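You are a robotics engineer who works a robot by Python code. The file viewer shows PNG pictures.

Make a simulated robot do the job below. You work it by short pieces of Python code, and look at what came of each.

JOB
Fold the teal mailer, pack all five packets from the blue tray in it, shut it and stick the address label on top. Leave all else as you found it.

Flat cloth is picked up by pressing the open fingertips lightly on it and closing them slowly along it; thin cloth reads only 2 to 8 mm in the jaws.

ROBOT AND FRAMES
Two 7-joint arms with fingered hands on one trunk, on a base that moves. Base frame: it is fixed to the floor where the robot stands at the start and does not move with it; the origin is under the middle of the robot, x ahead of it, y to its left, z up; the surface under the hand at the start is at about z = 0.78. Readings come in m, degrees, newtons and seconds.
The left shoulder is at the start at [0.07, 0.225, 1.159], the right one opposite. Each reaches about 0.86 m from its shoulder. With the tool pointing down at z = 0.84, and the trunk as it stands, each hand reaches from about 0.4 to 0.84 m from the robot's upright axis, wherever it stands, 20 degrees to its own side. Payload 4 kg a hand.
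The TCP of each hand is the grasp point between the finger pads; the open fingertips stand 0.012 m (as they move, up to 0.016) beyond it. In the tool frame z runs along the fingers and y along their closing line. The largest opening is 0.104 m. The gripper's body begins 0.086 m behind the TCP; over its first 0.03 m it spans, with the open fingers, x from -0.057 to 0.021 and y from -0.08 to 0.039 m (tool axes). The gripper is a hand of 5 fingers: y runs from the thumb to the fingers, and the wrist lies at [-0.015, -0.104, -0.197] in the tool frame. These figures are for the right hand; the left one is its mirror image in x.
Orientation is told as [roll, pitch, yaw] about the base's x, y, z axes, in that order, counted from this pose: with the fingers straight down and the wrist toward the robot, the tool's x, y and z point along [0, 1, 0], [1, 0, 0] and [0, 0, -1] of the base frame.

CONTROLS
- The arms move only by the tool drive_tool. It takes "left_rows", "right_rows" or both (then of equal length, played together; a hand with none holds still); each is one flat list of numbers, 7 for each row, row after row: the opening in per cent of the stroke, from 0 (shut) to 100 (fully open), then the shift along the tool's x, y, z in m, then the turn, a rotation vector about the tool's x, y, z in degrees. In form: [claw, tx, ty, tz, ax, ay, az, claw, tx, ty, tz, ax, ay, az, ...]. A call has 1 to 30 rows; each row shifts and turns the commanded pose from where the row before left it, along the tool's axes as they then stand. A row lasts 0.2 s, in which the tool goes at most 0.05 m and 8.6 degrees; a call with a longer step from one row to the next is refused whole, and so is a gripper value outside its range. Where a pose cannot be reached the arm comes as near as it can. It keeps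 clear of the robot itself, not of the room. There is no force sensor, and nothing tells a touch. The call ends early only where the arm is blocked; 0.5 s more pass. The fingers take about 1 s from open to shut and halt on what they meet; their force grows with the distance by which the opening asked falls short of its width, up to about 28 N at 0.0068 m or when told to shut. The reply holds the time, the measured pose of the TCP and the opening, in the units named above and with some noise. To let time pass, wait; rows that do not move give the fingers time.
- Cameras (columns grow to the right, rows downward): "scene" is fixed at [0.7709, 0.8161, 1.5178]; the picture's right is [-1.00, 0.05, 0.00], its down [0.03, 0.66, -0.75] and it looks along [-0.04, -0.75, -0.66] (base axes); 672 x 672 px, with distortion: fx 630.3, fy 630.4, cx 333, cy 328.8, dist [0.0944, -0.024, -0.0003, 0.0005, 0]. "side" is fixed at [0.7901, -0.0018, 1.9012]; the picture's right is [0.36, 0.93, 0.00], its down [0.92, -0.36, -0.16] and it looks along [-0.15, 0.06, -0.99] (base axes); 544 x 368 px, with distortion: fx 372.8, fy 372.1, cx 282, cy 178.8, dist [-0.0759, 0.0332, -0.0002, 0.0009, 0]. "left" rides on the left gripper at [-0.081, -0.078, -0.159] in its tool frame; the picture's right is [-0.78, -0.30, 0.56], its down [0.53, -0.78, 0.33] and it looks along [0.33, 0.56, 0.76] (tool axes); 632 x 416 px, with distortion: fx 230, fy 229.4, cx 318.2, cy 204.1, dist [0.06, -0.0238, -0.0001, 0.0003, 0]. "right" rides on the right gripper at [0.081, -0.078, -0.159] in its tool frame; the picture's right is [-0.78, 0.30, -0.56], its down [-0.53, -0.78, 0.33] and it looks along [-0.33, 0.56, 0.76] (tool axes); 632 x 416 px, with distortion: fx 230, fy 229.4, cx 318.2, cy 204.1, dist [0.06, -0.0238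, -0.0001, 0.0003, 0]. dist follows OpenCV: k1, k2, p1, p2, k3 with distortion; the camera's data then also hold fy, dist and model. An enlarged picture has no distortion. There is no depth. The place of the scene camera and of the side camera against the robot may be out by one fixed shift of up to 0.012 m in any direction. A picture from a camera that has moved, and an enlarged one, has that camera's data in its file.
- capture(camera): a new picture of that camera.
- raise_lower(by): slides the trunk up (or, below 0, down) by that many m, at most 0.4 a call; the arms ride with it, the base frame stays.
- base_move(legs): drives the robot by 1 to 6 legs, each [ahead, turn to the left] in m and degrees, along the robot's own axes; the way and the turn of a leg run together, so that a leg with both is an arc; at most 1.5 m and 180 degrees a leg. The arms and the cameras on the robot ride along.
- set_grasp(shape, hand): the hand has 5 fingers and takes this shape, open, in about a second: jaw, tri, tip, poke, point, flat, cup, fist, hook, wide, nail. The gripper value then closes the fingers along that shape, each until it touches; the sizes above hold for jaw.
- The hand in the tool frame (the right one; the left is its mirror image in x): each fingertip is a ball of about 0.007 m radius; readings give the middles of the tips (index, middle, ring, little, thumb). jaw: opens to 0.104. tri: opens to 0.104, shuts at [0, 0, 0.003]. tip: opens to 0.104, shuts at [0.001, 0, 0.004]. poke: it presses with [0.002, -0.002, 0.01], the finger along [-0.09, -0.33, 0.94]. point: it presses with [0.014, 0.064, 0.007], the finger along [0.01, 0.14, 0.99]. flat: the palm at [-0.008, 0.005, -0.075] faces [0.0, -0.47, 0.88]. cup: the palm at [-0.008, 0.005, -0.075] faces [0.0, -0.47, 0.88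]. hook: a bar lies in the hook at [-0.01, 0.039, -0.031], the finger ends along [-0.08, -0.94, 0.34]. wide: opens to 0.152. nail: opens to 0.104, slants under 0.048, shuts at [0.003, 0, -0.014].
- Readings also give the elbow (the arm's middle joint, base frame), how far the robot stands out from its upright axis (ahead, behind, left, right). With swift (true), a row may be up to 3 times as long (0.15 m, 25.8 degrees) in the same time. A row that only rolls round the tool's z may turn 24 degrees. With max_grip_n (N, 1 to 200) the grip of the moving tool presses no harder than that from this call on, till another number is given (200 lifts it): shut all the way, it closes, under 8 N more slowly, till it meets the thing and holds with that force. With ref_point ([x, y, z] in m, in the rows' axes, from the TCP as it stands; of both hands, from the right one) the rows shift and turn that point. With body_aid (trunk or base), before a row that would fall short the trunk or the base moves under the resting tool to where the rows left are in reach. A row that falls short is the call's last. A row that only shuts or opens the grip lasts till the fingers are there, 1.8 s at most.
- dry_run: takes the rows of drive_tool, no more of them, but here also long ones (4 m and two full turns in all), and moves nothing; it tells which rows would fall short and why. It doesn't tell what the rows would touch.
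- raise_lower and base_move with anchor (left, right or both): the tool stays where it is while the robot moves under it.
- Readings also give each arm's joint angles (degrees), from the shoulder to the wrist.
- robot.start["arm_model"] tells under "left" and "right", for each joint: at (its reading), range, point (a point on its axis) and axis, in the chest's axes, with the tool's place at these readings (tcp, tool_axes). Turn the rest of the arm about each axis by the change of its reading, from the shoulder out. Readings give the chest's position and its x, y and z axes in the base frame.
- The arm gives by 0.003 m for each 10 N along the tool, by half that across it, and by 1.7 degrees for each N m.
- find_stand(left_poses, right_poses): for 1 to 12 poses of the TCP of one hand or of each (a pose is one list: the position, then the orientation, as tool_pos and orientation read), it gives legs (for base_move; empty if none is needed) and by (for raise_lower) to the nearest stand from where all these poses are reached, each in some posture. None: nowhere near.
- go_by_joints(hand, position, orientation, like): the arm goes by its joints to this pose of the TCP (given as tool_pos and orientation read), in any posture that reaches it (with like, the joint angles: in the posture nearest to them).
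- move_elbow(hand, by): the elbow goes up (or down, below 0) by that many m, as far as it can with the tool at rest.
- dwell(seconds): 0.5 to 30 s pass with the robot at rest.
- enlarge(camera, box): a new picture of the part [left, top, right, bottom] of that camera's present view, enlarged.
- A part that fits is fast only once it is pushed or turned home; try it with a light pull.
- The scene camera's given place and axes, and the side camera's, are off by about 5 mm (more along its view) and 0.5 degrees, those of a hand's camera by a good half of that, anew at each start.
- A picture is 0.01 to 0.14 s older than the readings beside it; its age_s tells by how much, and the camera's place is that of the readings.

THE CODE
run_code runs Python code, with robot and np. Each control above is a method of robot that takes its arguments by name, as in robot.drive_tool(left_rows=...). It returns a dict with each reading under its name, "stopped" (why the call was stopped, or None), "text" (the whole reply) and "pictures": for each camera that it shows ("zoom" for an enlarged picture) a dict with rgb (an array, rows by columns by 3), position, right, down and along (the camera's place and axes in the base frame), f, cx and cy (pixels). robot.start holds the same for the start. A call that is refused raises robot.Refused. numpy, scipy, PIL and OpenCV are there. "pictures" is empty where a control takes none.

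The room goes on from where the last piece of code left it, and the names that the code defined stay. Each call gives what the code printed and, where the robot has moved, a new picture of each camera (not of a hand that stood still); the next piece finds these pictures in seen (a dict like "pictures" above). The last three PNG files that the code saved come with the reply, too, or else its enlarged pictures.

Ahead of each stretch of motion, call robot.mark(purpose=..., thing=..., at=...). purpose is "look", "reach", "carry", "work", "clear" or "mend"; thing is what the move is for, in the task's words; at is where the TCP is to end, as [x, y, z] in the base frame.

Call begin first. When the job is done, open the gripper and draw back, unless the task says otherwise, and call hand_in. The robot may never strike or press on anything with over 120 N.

Request:
begin()

```text
The code runs in /workdir/runs/start0.
time: 0.0
left_tool_pos: [0.6086, 0.053, 1.0462]
left_orientation: [0.0, 0.1, 0.0]
left_width: 0.1035
left_shape: jaw
left_fingertips: [[-0.0061, 0.0572, 0.0029], [0.0118, 0.0587, 0.004], [0.028, 0.0599, 0.0002], [0.0434, 0.0569, -0.0182], [0.0003, -0.0586, 0.0017]]
left_joint angles: [64.1, 6.5, -36.4, 93.1, 22.1, -110.8, 39.6]
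left_elbow: [0.3725, 0.2521, 1.0287]
right_tool_pos: [0.4477, -0.4151, 0.9805]
right_orientation: [0.0, -0.1, 0.0]
right_width: 0.1034
right_shape: jaw
right_fingertips: [[0.0061, 0.0582, 0.0026], [-0.0114, 0.0586, 0.004], [-0.0284, 0.0597, 0.0004], [-0.0438, 0.057, -0.0193], [-0.0002, -0.0586, 0.0025]]
right_joint angles: [-12.3, 145.6, -25.4, 122.7, 67.4, -0.4, 70.8]
right_elbow: [0.1446, -0.4184, 1.4149]
trunk travel left (down, up): [-0.654, 0.286]
robot x, y, heading: [0.0029, -0.0028, 0.2]
stands out: [0.684, 0.27, 0.319, 0.493]
chest position: [-0.0001, 0.0001, 1.1591]
chest axes: [[1.0, 0.0, -0.0002], [0.0, 1.0, 0.0001], [0.0002, -0.0001, 1.0]]
at 0 s; pictures: scene, right, left, side
```

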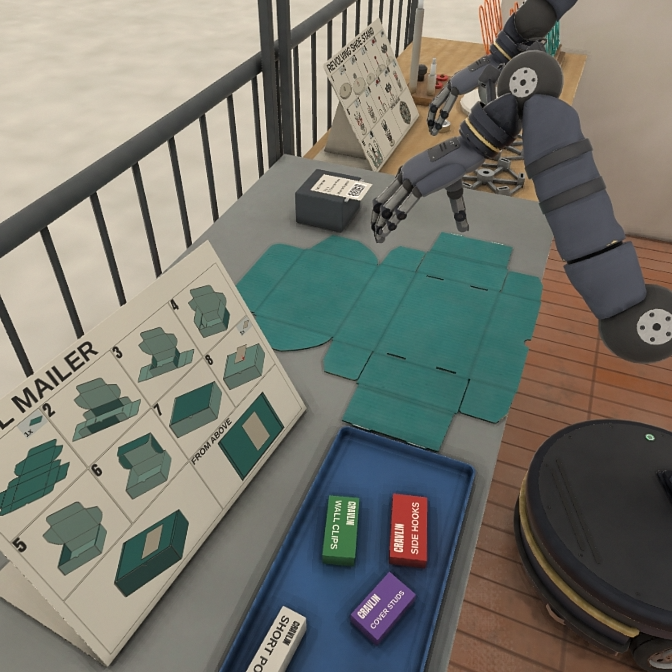

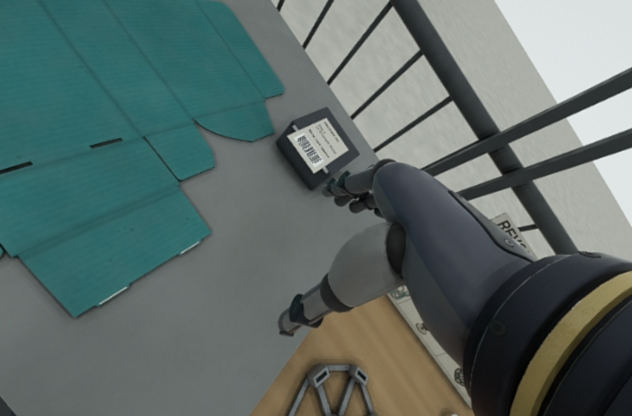

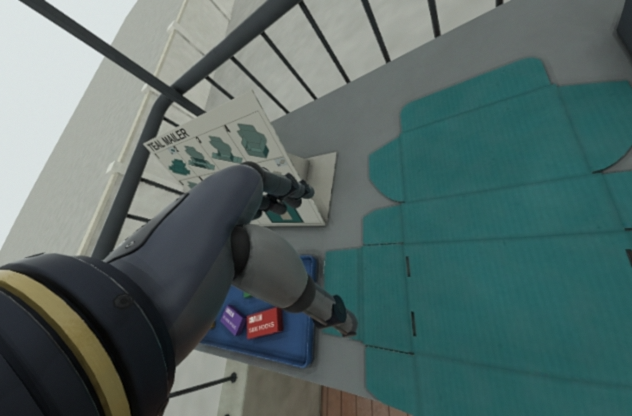

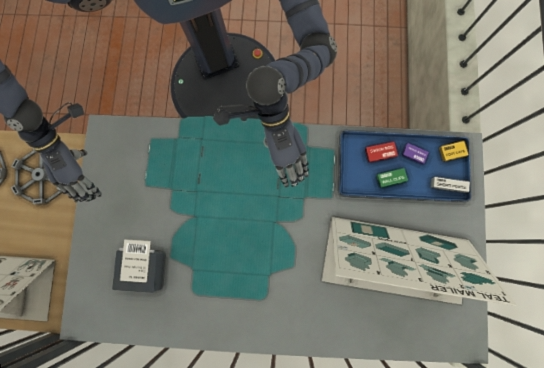

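```python
from PIL import Image
import cv2, json
def save(p,name): Image.fromarray(np.asarray(p['rgb']).astype(np.uint8)).save(name)
r=robot.enlarge(camera='scene',box=[0,235,320,555]); save(r['pictures']['zoom'],'a.png'); print(r['pictures']['zoom']['rgb'].shape)
r=robot.enlarge(camera='scene',box=[0,380,300,680-8]); save(r['pictures']['zoom'],'b.png')
r=robot.enlarge(camera='side',box=[320,200,520,330]); save(r['pictures']['zoom'],'c.png')
print(robot.start.keys())
print(robot.start['arm_model'])
print({k:(v if k!='rgb' else v.shape) for k,v in robot.start['pictures']['side'].items()})
```

```text
(672, 672, 3)
dict_keys(['stopped', 'text', 'time', 'left_tool_pos', 'left_orientation', 'left_width', 'left_shape', 'left_fingertips', 'left_joint angles', 'left_elbow', 'right_tool_pos', 'right_orientation', 'right_width', 'right_shape', 'right_fingertips', 'right_joint angles', 'right_elbow', 'trunk travel left (down, up)', 'robot x, y, heading', 'stands out', 'chest position', 'chest axes', 'pictures', 'arm_model'])
{'left': {'at': [64.09, 6.52, -36.41, 93.14, 22.1, -110.81, 39.56], 'range': [[-66.0, 170.0], [-23.0, 147.0], [-147.0, 147.0], [2.0, 144.0], [-164.0, 164.0], [-115.0, 115.0], [-172.0, 172.0]], 'point': [[0.0698, 0.1552, 0.0001], [0.0698, 0.2252, 0.0], [0.1583, 0.2364, -0.0429], [0.373, 0.2508, -0.1293], [0.4272, 0.1934, -0.066], [0.5037, 0.0679, 0.0852], [0.5368, 0.068, 0.0412]], 'axis': [[0.0, -1.0, 0.0001], [0.4368, 0.0001, 0.8995], [-0.8937, -0.1134, 0.434], [-0.1772, -0.7996, -0.5738], [-0.3626, 0.595, -0.7173], [-0.5083, -0.7714, -0.3829], [-0.6013, -0.0004, 0.799]], 'slides': [False, False, False, False, False, False, False], 'tcp': [0.608, 0.053, -0.1122], 'tool_axes': [[-0.0008, 1.0, -0.0001], [1.0, 0.0008, -0.0006], [-0.0006, -0.0001, -1.0]]}, 'right':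 {'at': [-12.3, 145.62, -25.43, 122.72, 67.44, -0.45, 70.76], 'range': [[-66.0, 170.0], [-23.0, 147.0], [-147.0, 147.0], [2.0, 144.0], [-164.0, 164.0], [-115.0, 115.0], [-172.0, 172.0]], 'point': [[0.0698, -0.1548, 0.0001], [0.0698, -0.2248, 0.0001], [0.0872, -0.2807, 0.0799], [0.1444, -0.4183, 0.2577], [0.2162, -0.4309, 0.1875], [0.3435, -0.4294, 0.0195], [0.3767, -0.4294, -0.0244]], 'axis': [[0.0, -1.0, 0.0001], [-0.9771, 0.0, 0.2128], [0.1756, -0.5646, 0.8064], [0.5281, 0.7453, 0.4069], [0.604, 0.007, -0.7969], [0.7538, -0.3296, 0.5685], [0.602, -0.0004, -0.7985]], 'slides': [False, False, False, False, False, False, False], 'tcp': [0.448, -0.4145, -0.1777], 'tool_axes': [[0.0003, 1.0, -0.0003], [1.0, -0.0003, 0.0002], [0.0002, -0.0003, -1.0]]}}
{'position': array([ 7.9010e-01, -1.8000e-03,  1.9012e+00]), 'right': array([0.3622, 0.9321, 0.    ]), 'down': array([ 0.9197, -0.3574, -0.1624]), 'along': array([-0.1513,  0.0588, -0.9867]), 'f': 372.8, 'cx': 282.0, 'cy': 178.8, 'fy': 372.1, 'dist': array([-0.0759,  0.0332, -0.0002,  0.0009,  0.    ]), 'model': 'radial', 'age_s': 0.028, 'rgb': (368, 544, 3)}
at 0 s; pictures: a.png, b.png, c.png
```

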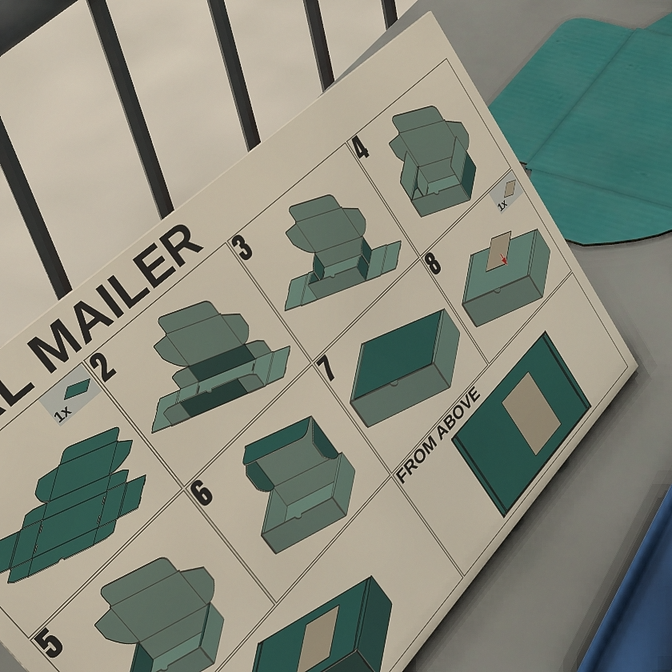

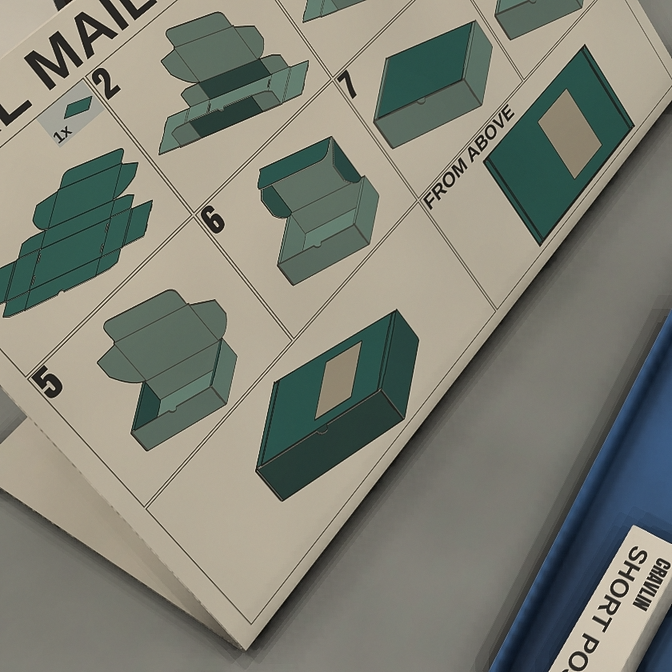

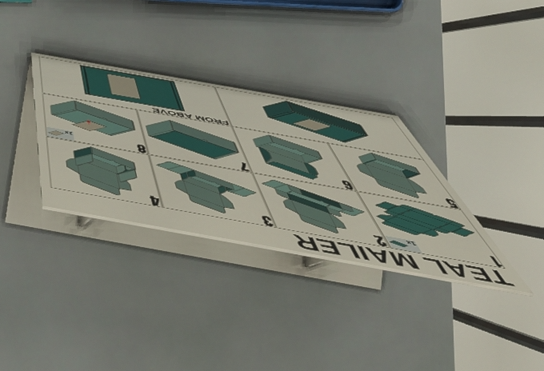

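```python
def zoom(cam,box,name=None):
    p=robot.enlarge(camera=cam,box=box)['pictures']['zoom']
    if name: save(p,name)
    return p
zoom('scene',[50,360,162,472],'a.png'); zoom('scene',[110,300,222,412],'b.png'); zoom('scene',[160,265,272,377],'c.png')
```

```text
at 0 s; pictures: a.png, b.png, c.png
```

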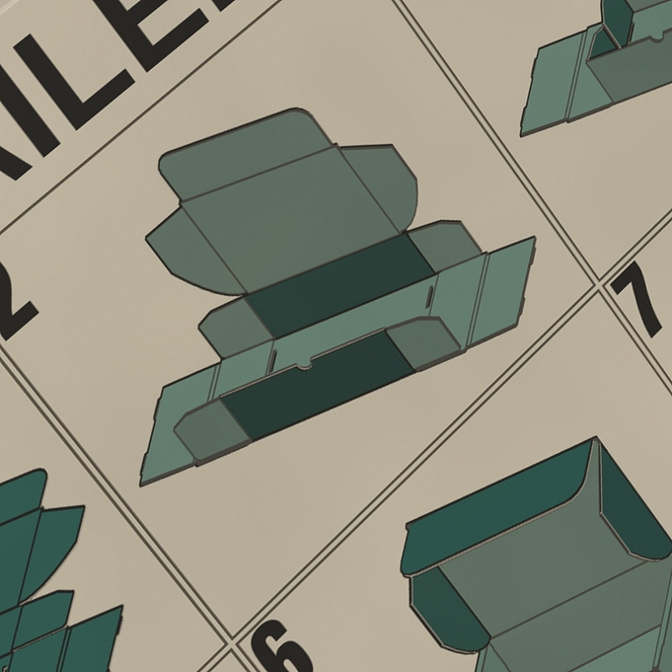

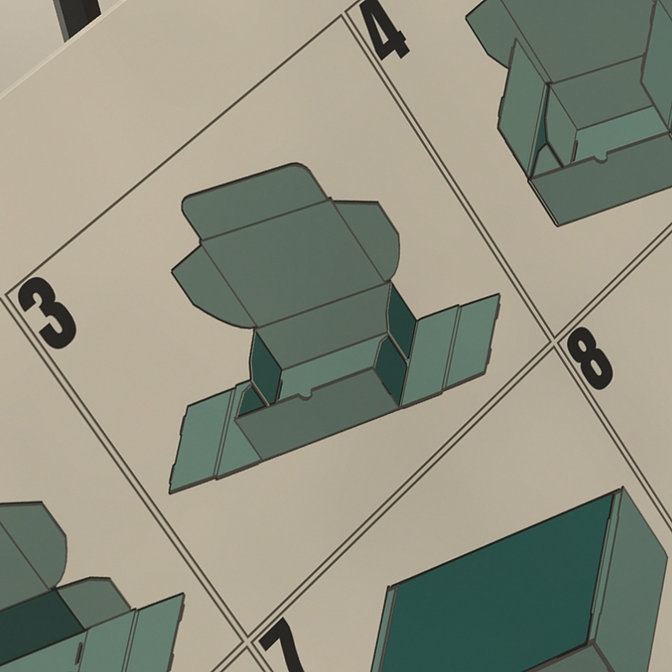

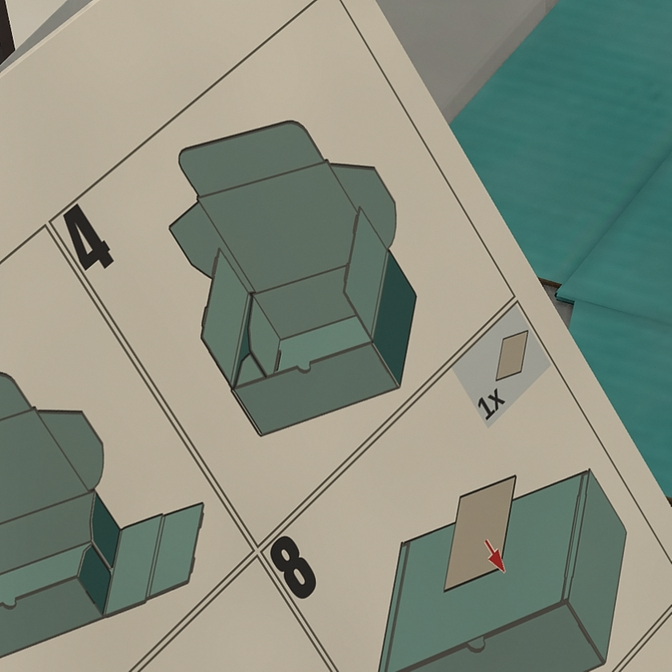

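```python
zoom('scene',[0,410,112,522],'a.png'); zoom('scene',[20,480,132,592],'b.png'); zoom('scene',[90,405,202,517],'c.png')
```

```text
at 0 s; pictures: a.png, b.png, c.png
```

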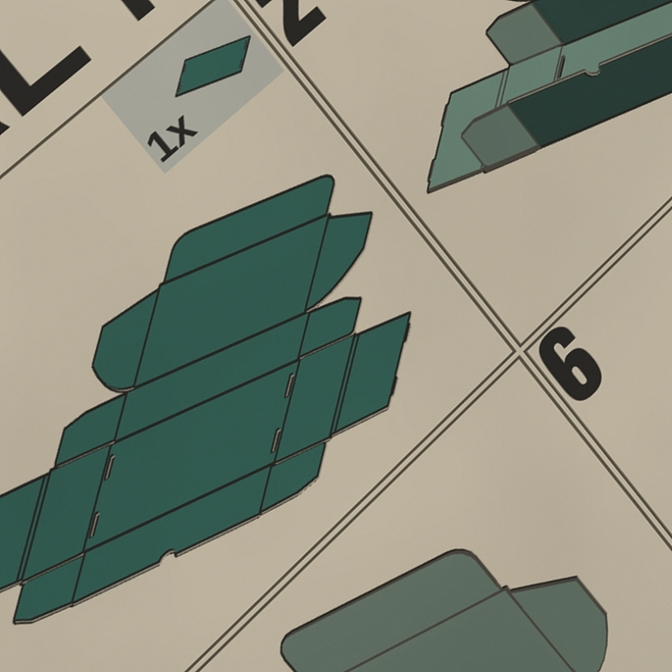

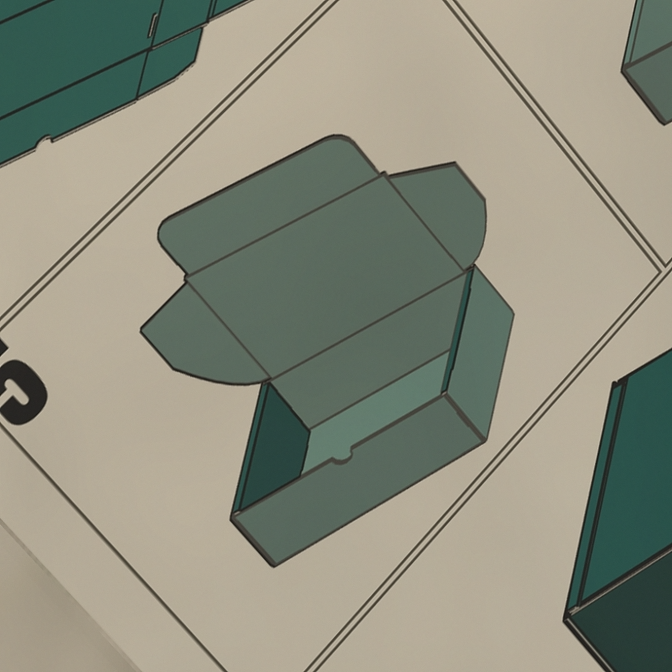

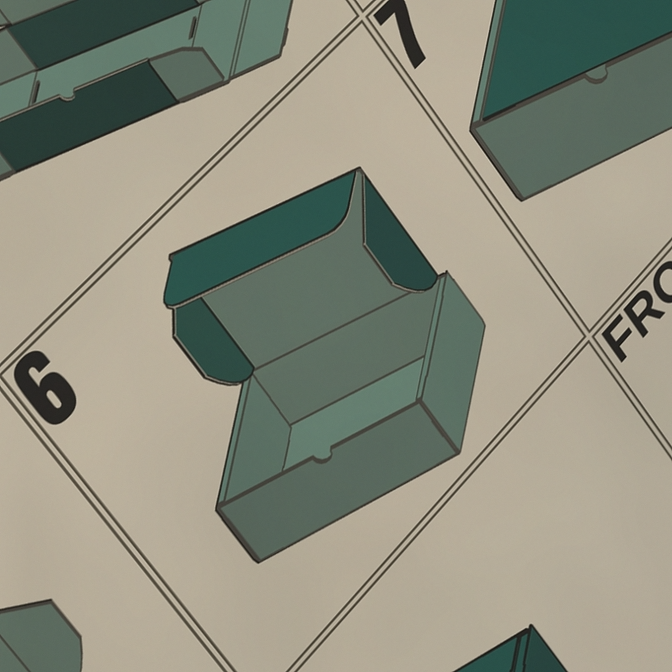

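```python
Z1=zoom('scene',[220,170,560,510],'a.png'); Z2=zoom('side',[100,100,400,310],'b.png'); Z3=zoom('side',[325,105,505,225],'c.png')
print({k:(v if k!='rgb' else v.shape) for k,v in Z2.items()})
```

```text
{'position': array([ 7.9010e-01, -1.8000e-03,  1.9012e+00]), 'right': array([0.3622, 0.9321, 0.    ]), 'down': array([ 0.9197, -0.3574, -0.1624]), 'along': array([-0.1513,  0.0588, -0.9867]), 'f': 642.1, 'cx': 329.7, 'cy': 138.7, 'age_s': 0.028, 'rgb': (371, 544, 3)}
at 0 s; pictures: a.png, b.png, c.png
```

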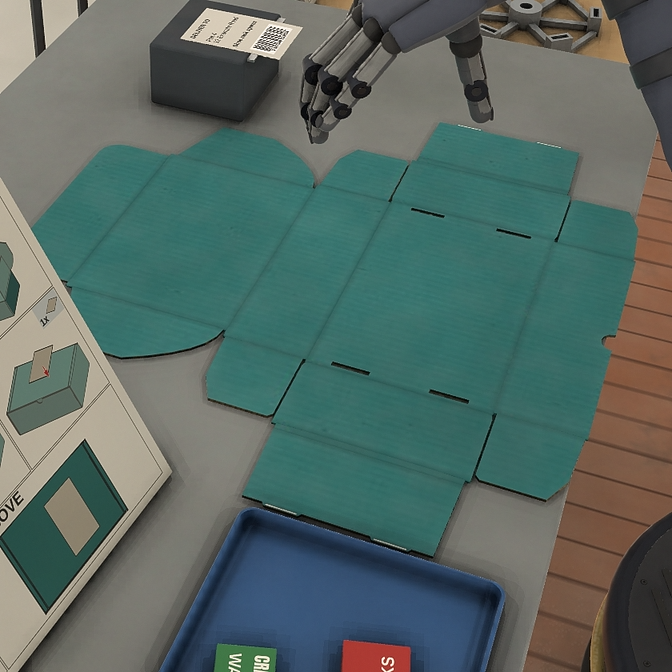

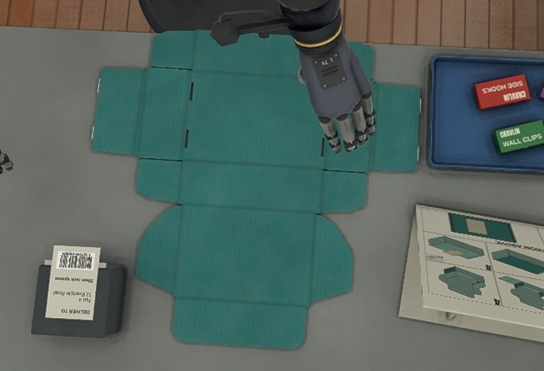

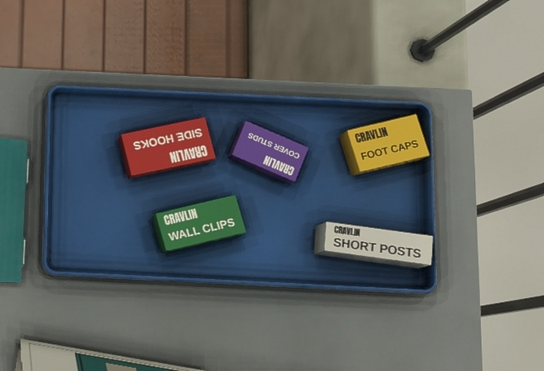

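```python
from scipy.spatial.transform import Rotation as Rot
def cam_axes(p): return np.array(p['position']),np.array([p['right'],p['down'],p['along']])
def proj(p,X):
    X=np.atleast_2d(np.asarray(X,float)); o,A=cam_axes(p); c=(X-o)@A.T
    x=c[:,0]/c[:,2]; y=c[:,1]/c[:,2]
    if 'dist' in p and p['dist'] is not None:
        k1,k2,p1,p2,k3=p['dist']; r2=x*x+y*y; k=1+k1*r2+k2*r2**2+k3*r2**3
        x,y=x*k+2*p1*x*y+p2*(r2+2*x*x), y*k+p1*(r2+2*y*y)+2*p2*x*y
    return np.stack([p['cx']+p['f']*x,p['cy']+p.get('fy',p['f'])*y],1)
def ray(p,uv):
    o,A=cam_axes(p); K=np.array([[p['f'],0,p['cx']],[0,p.get('fy',p['f']),p['cy']],[0,0,1.]])
    d=np.array(p['dist'],float) if 'dist' in p and p['dist'] is not None else np.zeros(5)
    n=cv2.undistortPoints(np.array([[uv]],float),K,d)[0,0]
    v=np.linalg.solve(A,np.array([n[0],n[1],1.])); return o,v/np.linalg.norm(v)
def onz(p,uv,z):
    o,v=ray(p,uv); return o+v*(z-o[2])/v[2]
def tri(*obs):
    M=np.zeros((3,3));b=np.zeros(3);L=[]
    for p,uv in obs:
        o,v=ray(p,uv);P=np.eye(3)-np.outer(v,v);M+=P;b+=P@o;L.append((o,P))
    X=np.linalg.solve(M,b); return X,[float(np.linalg.norm(P@(X-o))) for o,P in L]
np.set_printoptions(precision=4,suppress=True,linewidth=160)
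S0=robot.start['pictures']
# slots, seen in scene(Z1), side(Z2), right hand cam
print(tri((Z1,(412,209)),(Z2,(186,147))))
print(tri((Z1,(531,237)),(Z2,(192,83))))
print(tri((Z1,(332,364)),(Z2,(323,156))))
print(tri((Z1,(314,186)),(Z2,(181,205))))
print(tri((Z1,(224,333)),(Z2,(318,213))))
print(tri((Z1,(243,497)),(Z2,(417,174))))
print(tri((Z1,(433,557)),(Z2,(421,87))))
print(tri((Z1,(439,123)),(Z2,(91,151))))
print(tri((Z1,(579,152)),(Z2,(101,67))))
A1=zoom('scene',[400,220,560,380],'a.png');A2=zoom('scene',[320,320,480,480],'b.png');A3=zoom('right',[0,60,330,330],'c.png')
```

```text
(array([ 0.5403, -0.1763,  0.7832]), [0.00047987307384838787, 0.0004798730738485648])
(array([ 0.4333, -0.1284,  0.7812]), [0.0011586664708056577, 0.0011586664708056913])
(array([0.6433, 0.0427, 0.7842]), [0.000149531166235501, 0.00014953116623555256])
(array([ 0.6334, -0.2175,  0.7849]), [0.000659845592652137, 0.0006598455926524635])
(array([ 0.7332, -0.0013,  0.784 ]), [0.0003259747501288193, 0.00032597475012876404])
(array([0.7298, 0.1848, 0.7818]), [0.0022992050058278654, 0.0022992050058278234])
(array([0.5918, 0.2505, 0.7848]), [0.0010756644596227292, 0.0010756644596227616])
(array([ 0.4853, -0.3354,  0.7801]), [0.0007653450678434334, 0.0007653450678434991])
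(array([ 0.3475, -0.2716,  0.781 ]), [0.00037602248547664115, 0.00037602248547662884])
at 0 s; pictures: a.png, b.png, c.png
```

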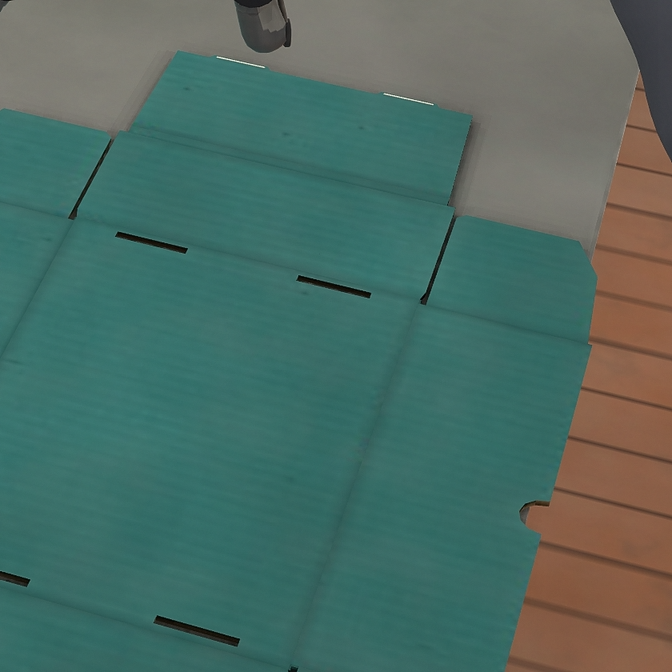

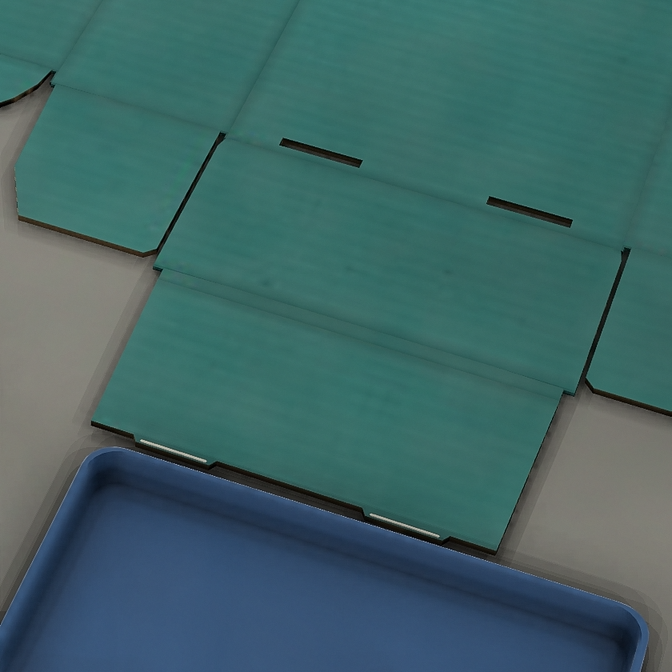

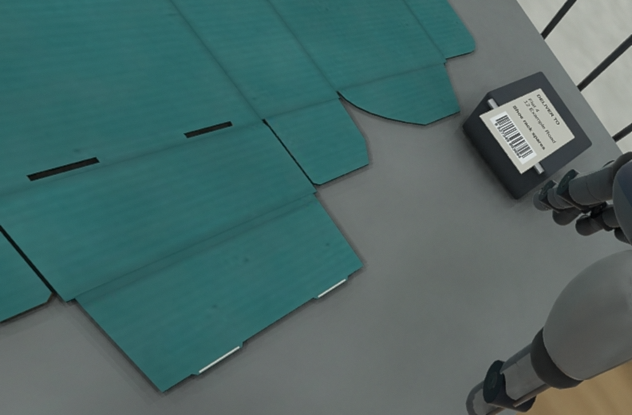

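```python
TH=np.radians(-25.0); 
def frame(th,c):
    U=np.array([np.cos(th),np.sin(th),0]);V=np.array([-np.sin(th),np.cos(th),0]);return np.array([c[0],c[1],0.]),U,V
C0,U0,V0=frame(TH,(0.540,-0.043))
def ortho(ps,z,ur,vr,res=0.0007,C=None,U=None,V=None,grid=0.02,name=None):
    C=C0 if C is None else C;U=U0 if U is None else U;V=V0 if V is None else V
    us=np.arange(ur[1],ur[0],-res);vs=np.arange(vr[1],vr[0],-res)
    uu,vv=np.meshgrid(us,vs,indexing='ij')
    X=C+uu[...,None]*U+vv[...,None]*V; X[...,2]=z
    out=np.zeros(uu.shape+(3,),np.uint8)
    for p in ps:
        uv=proj(p,X.reshape(-1,3)).reshape(uu.shape+(2,)).astype(np.float32)
        h,w=p['rgb'].shape[:2]
        im=cv2.remap(np.asarray(p['rgb']).astype(np.uint8),uv[...,0],uv[...,1],cv2.INTER_CUBIC)
        m=(uv[...,0]>1)&(uv[...,0]<w-2)&(uv[...,1]>1)&(uv[...,1]<h-2)
        out[m]=im[m]
    if grid:
        ov=out.copy()
        for g in np.arange(np.ceil(ur[0]/grid)*grid,ur[1],grid):
            y=int(round((ur[1]-g)/res)); cv2.line(ov,(0,y),(out.shape[1],y),(255,255,0),1); cv2.putText(out,'%d'%round(g*1000),(2,y-2),0,0.35,(255,255,255),1);cv2.putText(ov,'%d'%round(g*1000),(2,y-2),0,0.35,(255,255,255),1)
        for g in np.arange(np.ceil(vr[0]/grid)*grid,vr[1],grid):
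            x=int(round((vr[1]-g)/res)); cv2.line(ov,(x,0),(x,out.shape[0]),(255,255,0),1); cv2.putText(out,'%d'%round(g*1000),(x+1,10),0,0.3,(255,255,255),1);cv2.putText(ov,'%d'%round(g*1000),(x+1,10),0,0.3,(255,255,255),1)
        out=cv2.addWeighted(out,0.8,ov,0.2,0)
    if name: Image.fromarray(out).save(name)
    return out
def tiles(cam,box,s):
    L=[]
    for y in range(box[1],box[3],s-6):
        for x in range(box[0],box[2],s-6):
            L.append(zoom(cam,[x,y,x+s,y+s]))
    return L
Ts=tiles('scene',[220,220,550,460],120); Td=tiles('side',[130,100,350,300],70)
ortho(Ts,0.783,(-0.18,0.42),(-0.32,0.32),res=0.0006,name='a.png');ortho(Td,0.783,(-0.18,0.42),(-0.32,0.32),res=0.0006,name='b.png');
```

```text
at 0 s; pictures: a.png, b.png
```

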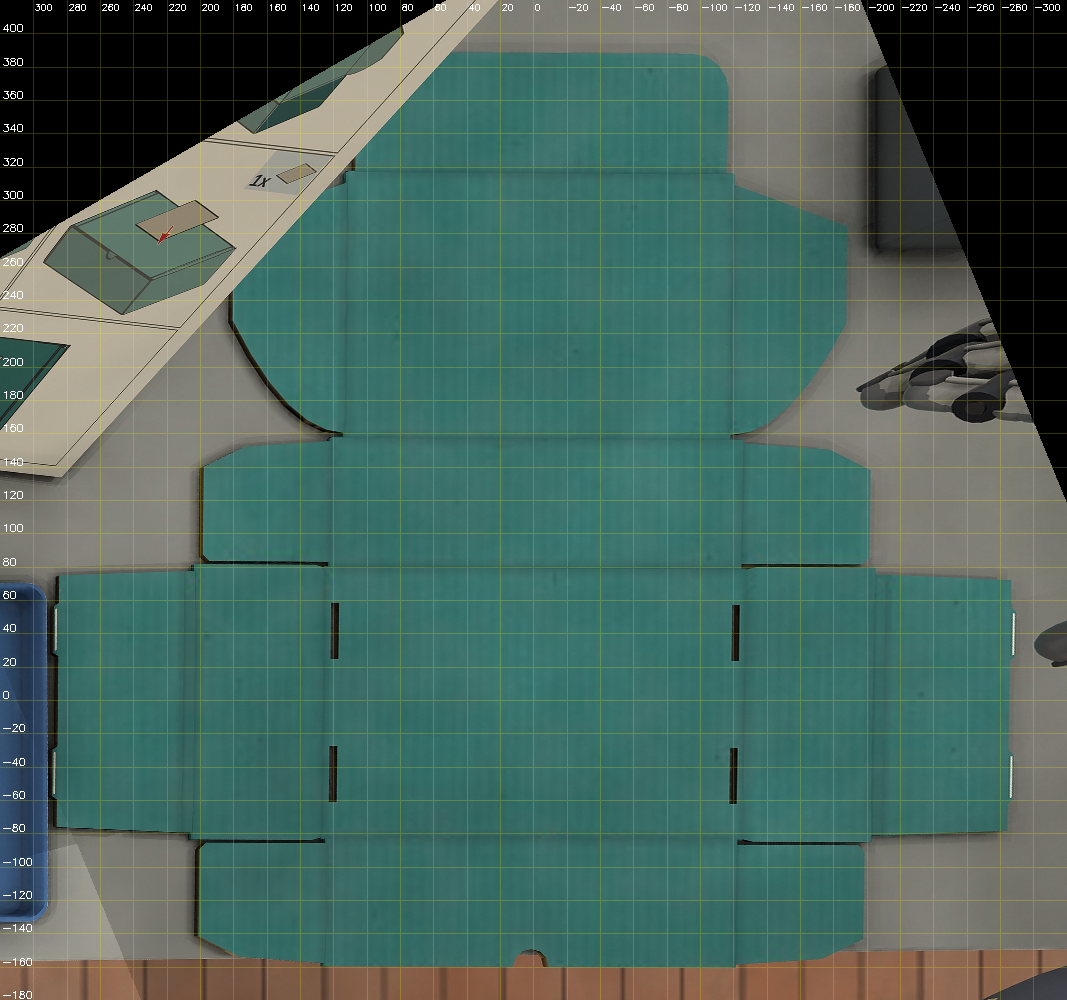

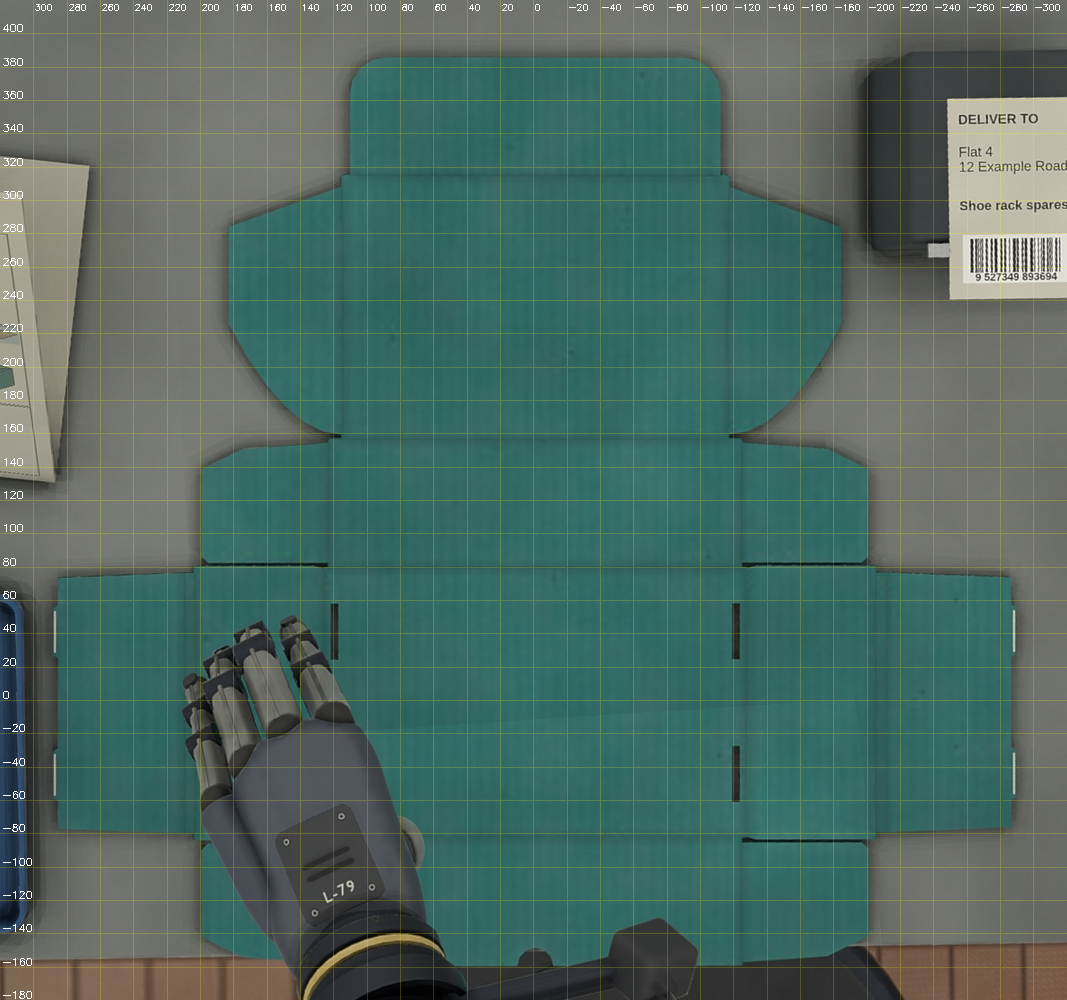

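```python
zoom('scene',[360,130,480,250],'a.png');zoom('scene',[420,50,520,150],'b.png');LZ=zoom('scene',[285,155,385,255],'c.png')
```

```text
at 0 s; pictures: a.png, b.png, c.png
```

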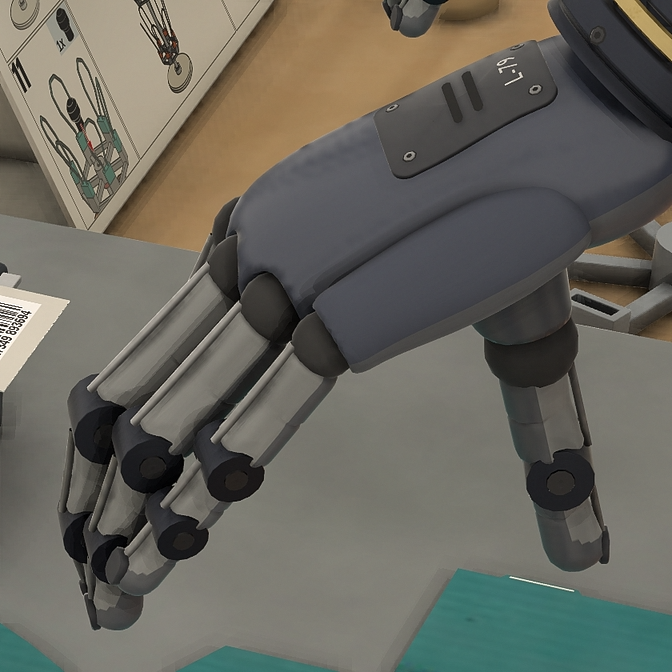

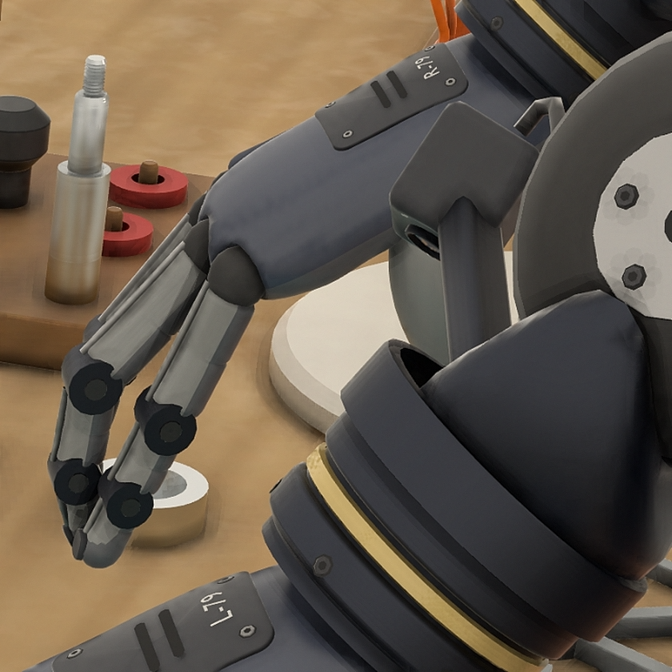

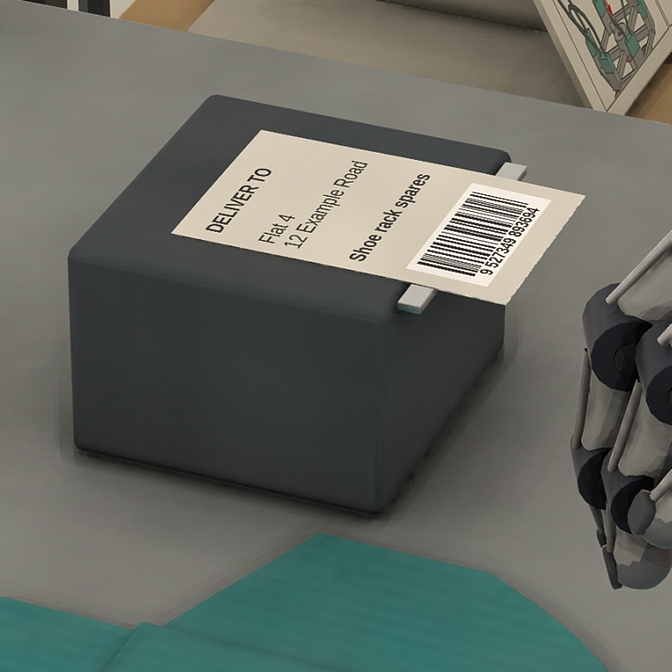

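```python
zoom('right',[260,260,380,350],'a.png');zoom('right',[260,95,400,225],'b.png');zoom('left',[150,240,380,400],'c.png')
```

```text
at 0 s; pictures: a.png, b.png, c.png
```

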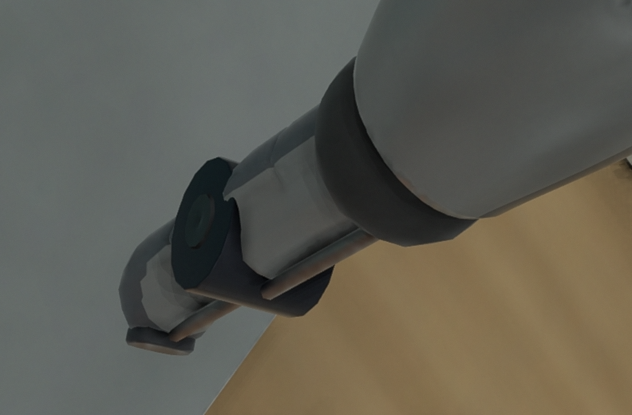

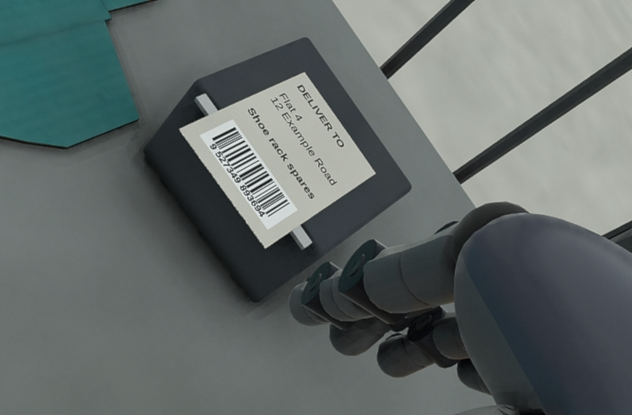

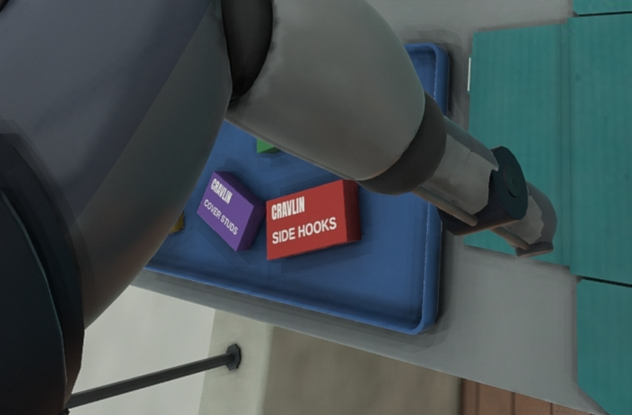

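```python
def toB(X): X=np.asarray(X,float)-C0; return np.stack([X@U0,X@V0,X[...,2]],-1)
def toW(b): b=np.asarray(b,float); return C0+b[...,0:1]*U0+b[...,1:2]*V0+b[...,2:3]*np.array([0,0,1.])
LS=zoom('side',[100,230,180,300],'a.png'); P1=zoom('scene',[230,470,450,672],'b.png'); P2=zoom('side',[355,130,485,205],'c.png')
```

```text
at 0 s; pictures: a.png, b.png, c.png
```

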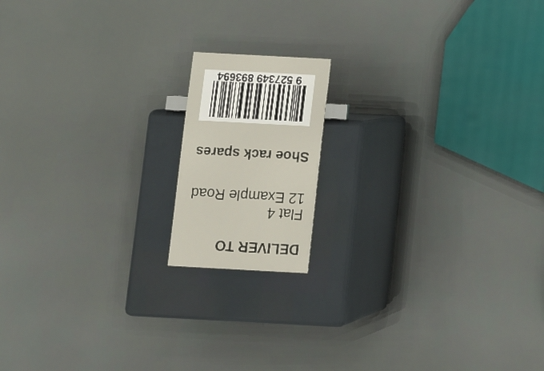

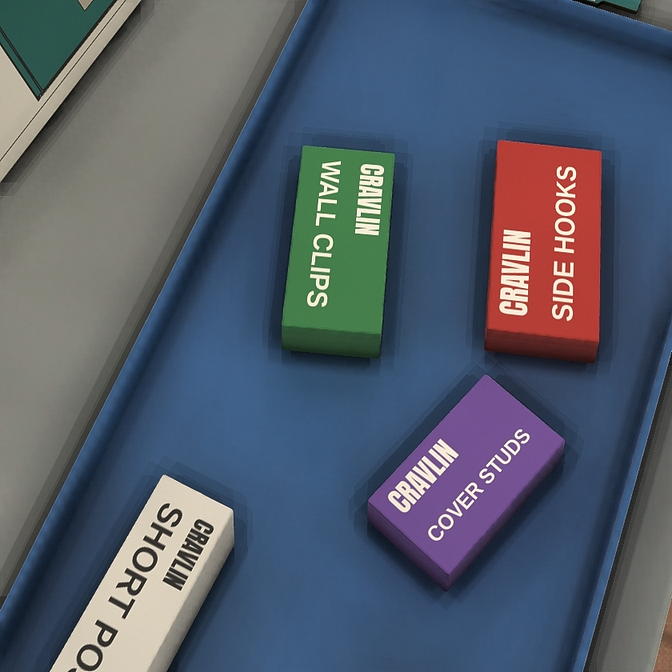

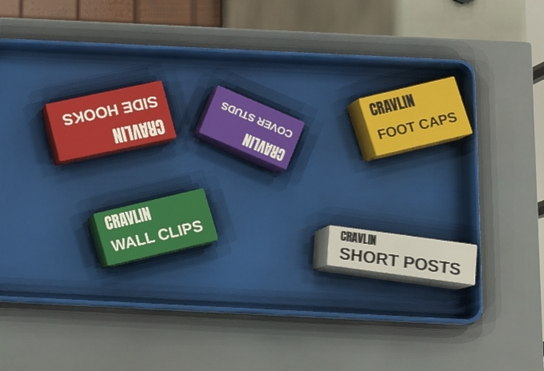

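```python
def T(name,*obs):
    X,e=tri(*obs); print(name,toB(X)*1000,np.round(np.array(e)*1000,1)); return toB(X)
T('label far-left',(LZ,(171,234)),(LS,(307,273)))
T('label far-right',(LZ,(260,130)),(LS,(168,266)))
T('label near-left',(LZ,(508,305)),(LS,(331,59)))
T('label near-right',(LZ,(586,196)),(LS,(193,52)))
T('green1',(P1,(303,146)),(P2,(106,266)));T('green2',(P1,(394,153)),(P2,(94,214)));T('green3',(P1,(382,333)),(P2,(203,188)));T('green4',(P1,(282,326)),(P2,(217,239)))
T('red1',(P1,(497,141)),(P2,(58,162)));T('red2',(P1,(601,150)),(P2,(46,104)));T('red3',(P1,(600,341)),(P2,(162,81)));T('red4',(P1,(486,331)),(P2,(176,137)))
T('pur1',(P1,(486,375)),(P2,(198,133)));T('pur2',(P1,(565,440)),(P2,(219,86)));T('pur3',(P1,(446,573)),(P2,(306,122)));T('pur4',(P1,(369,502)),(P2,(287,169)))
T('wh1',(P1,(163,475)),(P2,(327,271)));T('wh2',(P1,(233,511)),(P2,(329,226)))
T('tray near corner',(Z1,(243,509)),(Z3,(44,268)))
for uv in [(358,101),(455,76),(472,132),(374,158)]: print('yel',toB(onz(P2,uv,0.815))*1000)
for uv in [(477,245),(475,287)]: print('wh',toB(onz(P2,uv,0.82))*1000)
T('board top right',(S0['scene'],(207,239)),(S0['side'],(333,276)))
T('board bottom right',(S0['scene'],(306,408)),(S0['side'],(332,218)))
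print('robot',toB([0,0,0]))
Td2=tiles('side',[50,100,520,368],100)
ortho(Td2,0.783,(-0.2,0.55),(-0.55,0.75),res=0.001,grid=0.05,name='a.png');
```

```text
label far-left [ 350.1304 -222.4274  857.8583] [0.9 0.9]
label far-right [ 351.1534 -296.5843  858.219 ] [1.1 1.1]
label near-left [ 237.4564 -224.543   855.5647] [1.4 1.4]
label near-right [ 238.6593 -299.8031  855.3783] [1.4 1.4]
green1 [ 35.0878 427.6235 803.3761] [0.7 0.7]
green2 [ -2.7468 417.3635 805.3751] [0.6 0.6]
green3 [-27.5355 497.0805 805.3181] [0.5 0.5]
green4 [ 10.1327 508.462  804.004 ] [1. 1.]
red1 [-41.0461 391.1456 800.0475] [0.8 0.8]
red2 [-84.1875 380.3188 802.6927] [0.6 0.6]
red3 [-107.9391  466.2099  802.7052] [0.2 0.2]
red4 [-65.3237 478.0753 801.1638] [1. 1.]
pur1 [-70.5057 494.8591 799.0138] [0.5 0.5]
pur2 [-107.037   509.4399  801.0537] [0.6 0.6]
pur3 [-82.4434 574.0459 802.8488] [1.3 1.3]
pur4 [-46.6442 560.274  801.6534] [0.7 0.7]
wh1 [ 27.8322 584.9868 811.3945] [1.2 1.2]
wh2 [ -3.594  586.9413 812.4426] [0.7 0.7]
tray near corner [ 61.7403 307.8767 797.9579] [3.1 3.1]
yel [-98.8749 607.0381 815.    ]
yel [-122.644   678.7171  815.    ]
yel [-80.8877 690.5588 815.    ]
yel [-56.5797 618.551  815.    ]
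wh [  4.1705 690.2529 820.    ]
wh [ 34.9498 688.292  820.    ]
board top right [ 283.0475  263.2169 1042.5678] [0.7 0.7]
board bottom right [134.0899 287.1931 786.8363] [1. 1.]
robot [-0.5076 -0.1892  0.    ]
Traceback (most recent call last):
  File "code10", line 18, in <module>
    Td2=tiles('side',[50,100,520,368],100)
  File "code6", line 31, in tiles
    L.append(zoom(cam,[x,y,x+s,y+s]))
             ~~~~^^^^^^^^^^^^^^^^^^^
  File "code2", line 3, in zoom
    p=robot.enlarge(camera=cam,box=box)['pictures']['zoom']
      ~~~~~~~~~~~~~^^^^^^^^^^^^^^^^^^^^
Refused: 388 is not a number from 0 to 368
at 0 s; pictures: 058_zoom.png, 059_zoom.png, 060_zoom.png
```

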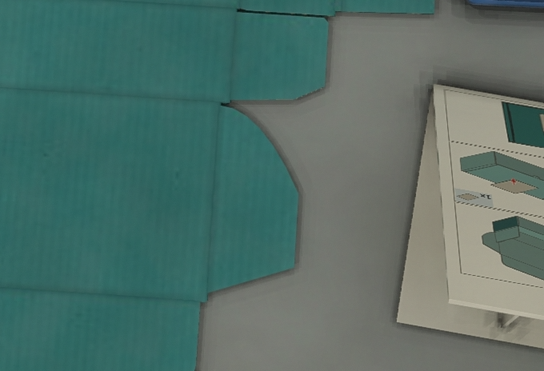

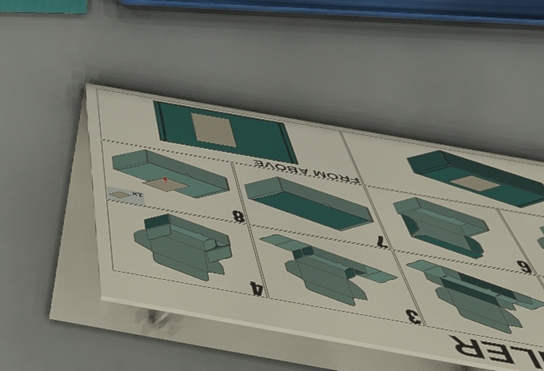

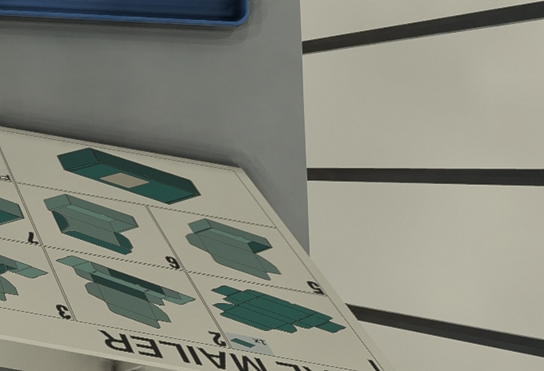

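```python
def tiles(cam,box,s):
    H,W=S0[cam]['rgb'].shape[:2]; L=[]
    for y in range(box[1],box[3],s-6):
        for x in range(box[0],box[2],s-6):
            xx=min(x,W-s);yy=min(y,H-s)
            L.append(zoom(cam,[xx,yy,xx+s,yy+s]))
    return L
R0=np.array([[0,1,0],[1,0,0],[0,0,-1.]]).T
def RofO(o): return Rot.from_euler('xyz',o,degrees=True).as_matrix()@R0
def OofR(R): return Rot.from_matrix(R@R0.T).as_euler('xyz',degrees=True)
def tipsW(st,h): return np.array(st[h+'_tool_pos'])+np.array(st[h+'_fingertips'])@RofO(st[h+'_orientation']).T
def overlay(p,pts,name=None,r=0.007,col=(255,0,0)):
    im=np.ascontiguousarray(np.asarray(p['rgb']).astype(np.uint8)).copy()
    o,A=cam_axes(p)
    for X,uv in zip(pts,proj(p,pts)):
        d=(X-o)@A[2]; cv2.circle(im,(int(round(uv[0])),int(round(uv[1]))),max(1,int(r*p['f']/d)),col,1,cv2.LINE_AA)
    if name: Image.fromarray(im).save(name)
    return im
st=robot.start
allt=np.vstack([tipsW(st,'left'),tipsW(st,'right')])
i1=overlay(zoom('scene',[360,130,480,250]),allt); i2=overlay(zoom('side',[255,135,325,200]),allt); i3=overlay(zoom('side',[40,150,110,215]),allt)
W=np.zeros((742,672+544,3),np.uint8);W[:672,:672]=i1;W[:i2.shape[0],672:]=i2[:371];W[371:371+i3.shape[0],672:]=i3[:371];Image.fromarray(W).save('a.png')
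ortho([S0['right']]+tiles('right',[0,0,290,330],150),0.783,(-0.18,0.42),(-0.32,0.32),res=0.0006,name='b.png');ortho([S0['left']]+tiles('left',[320,50,632,416],150),0.783,(-0.18,0.42),(-0.32,0.32),res=0.0006,name='c.png');
```

```text
at 0 s; pictures: a.png, b.png, c.png
```

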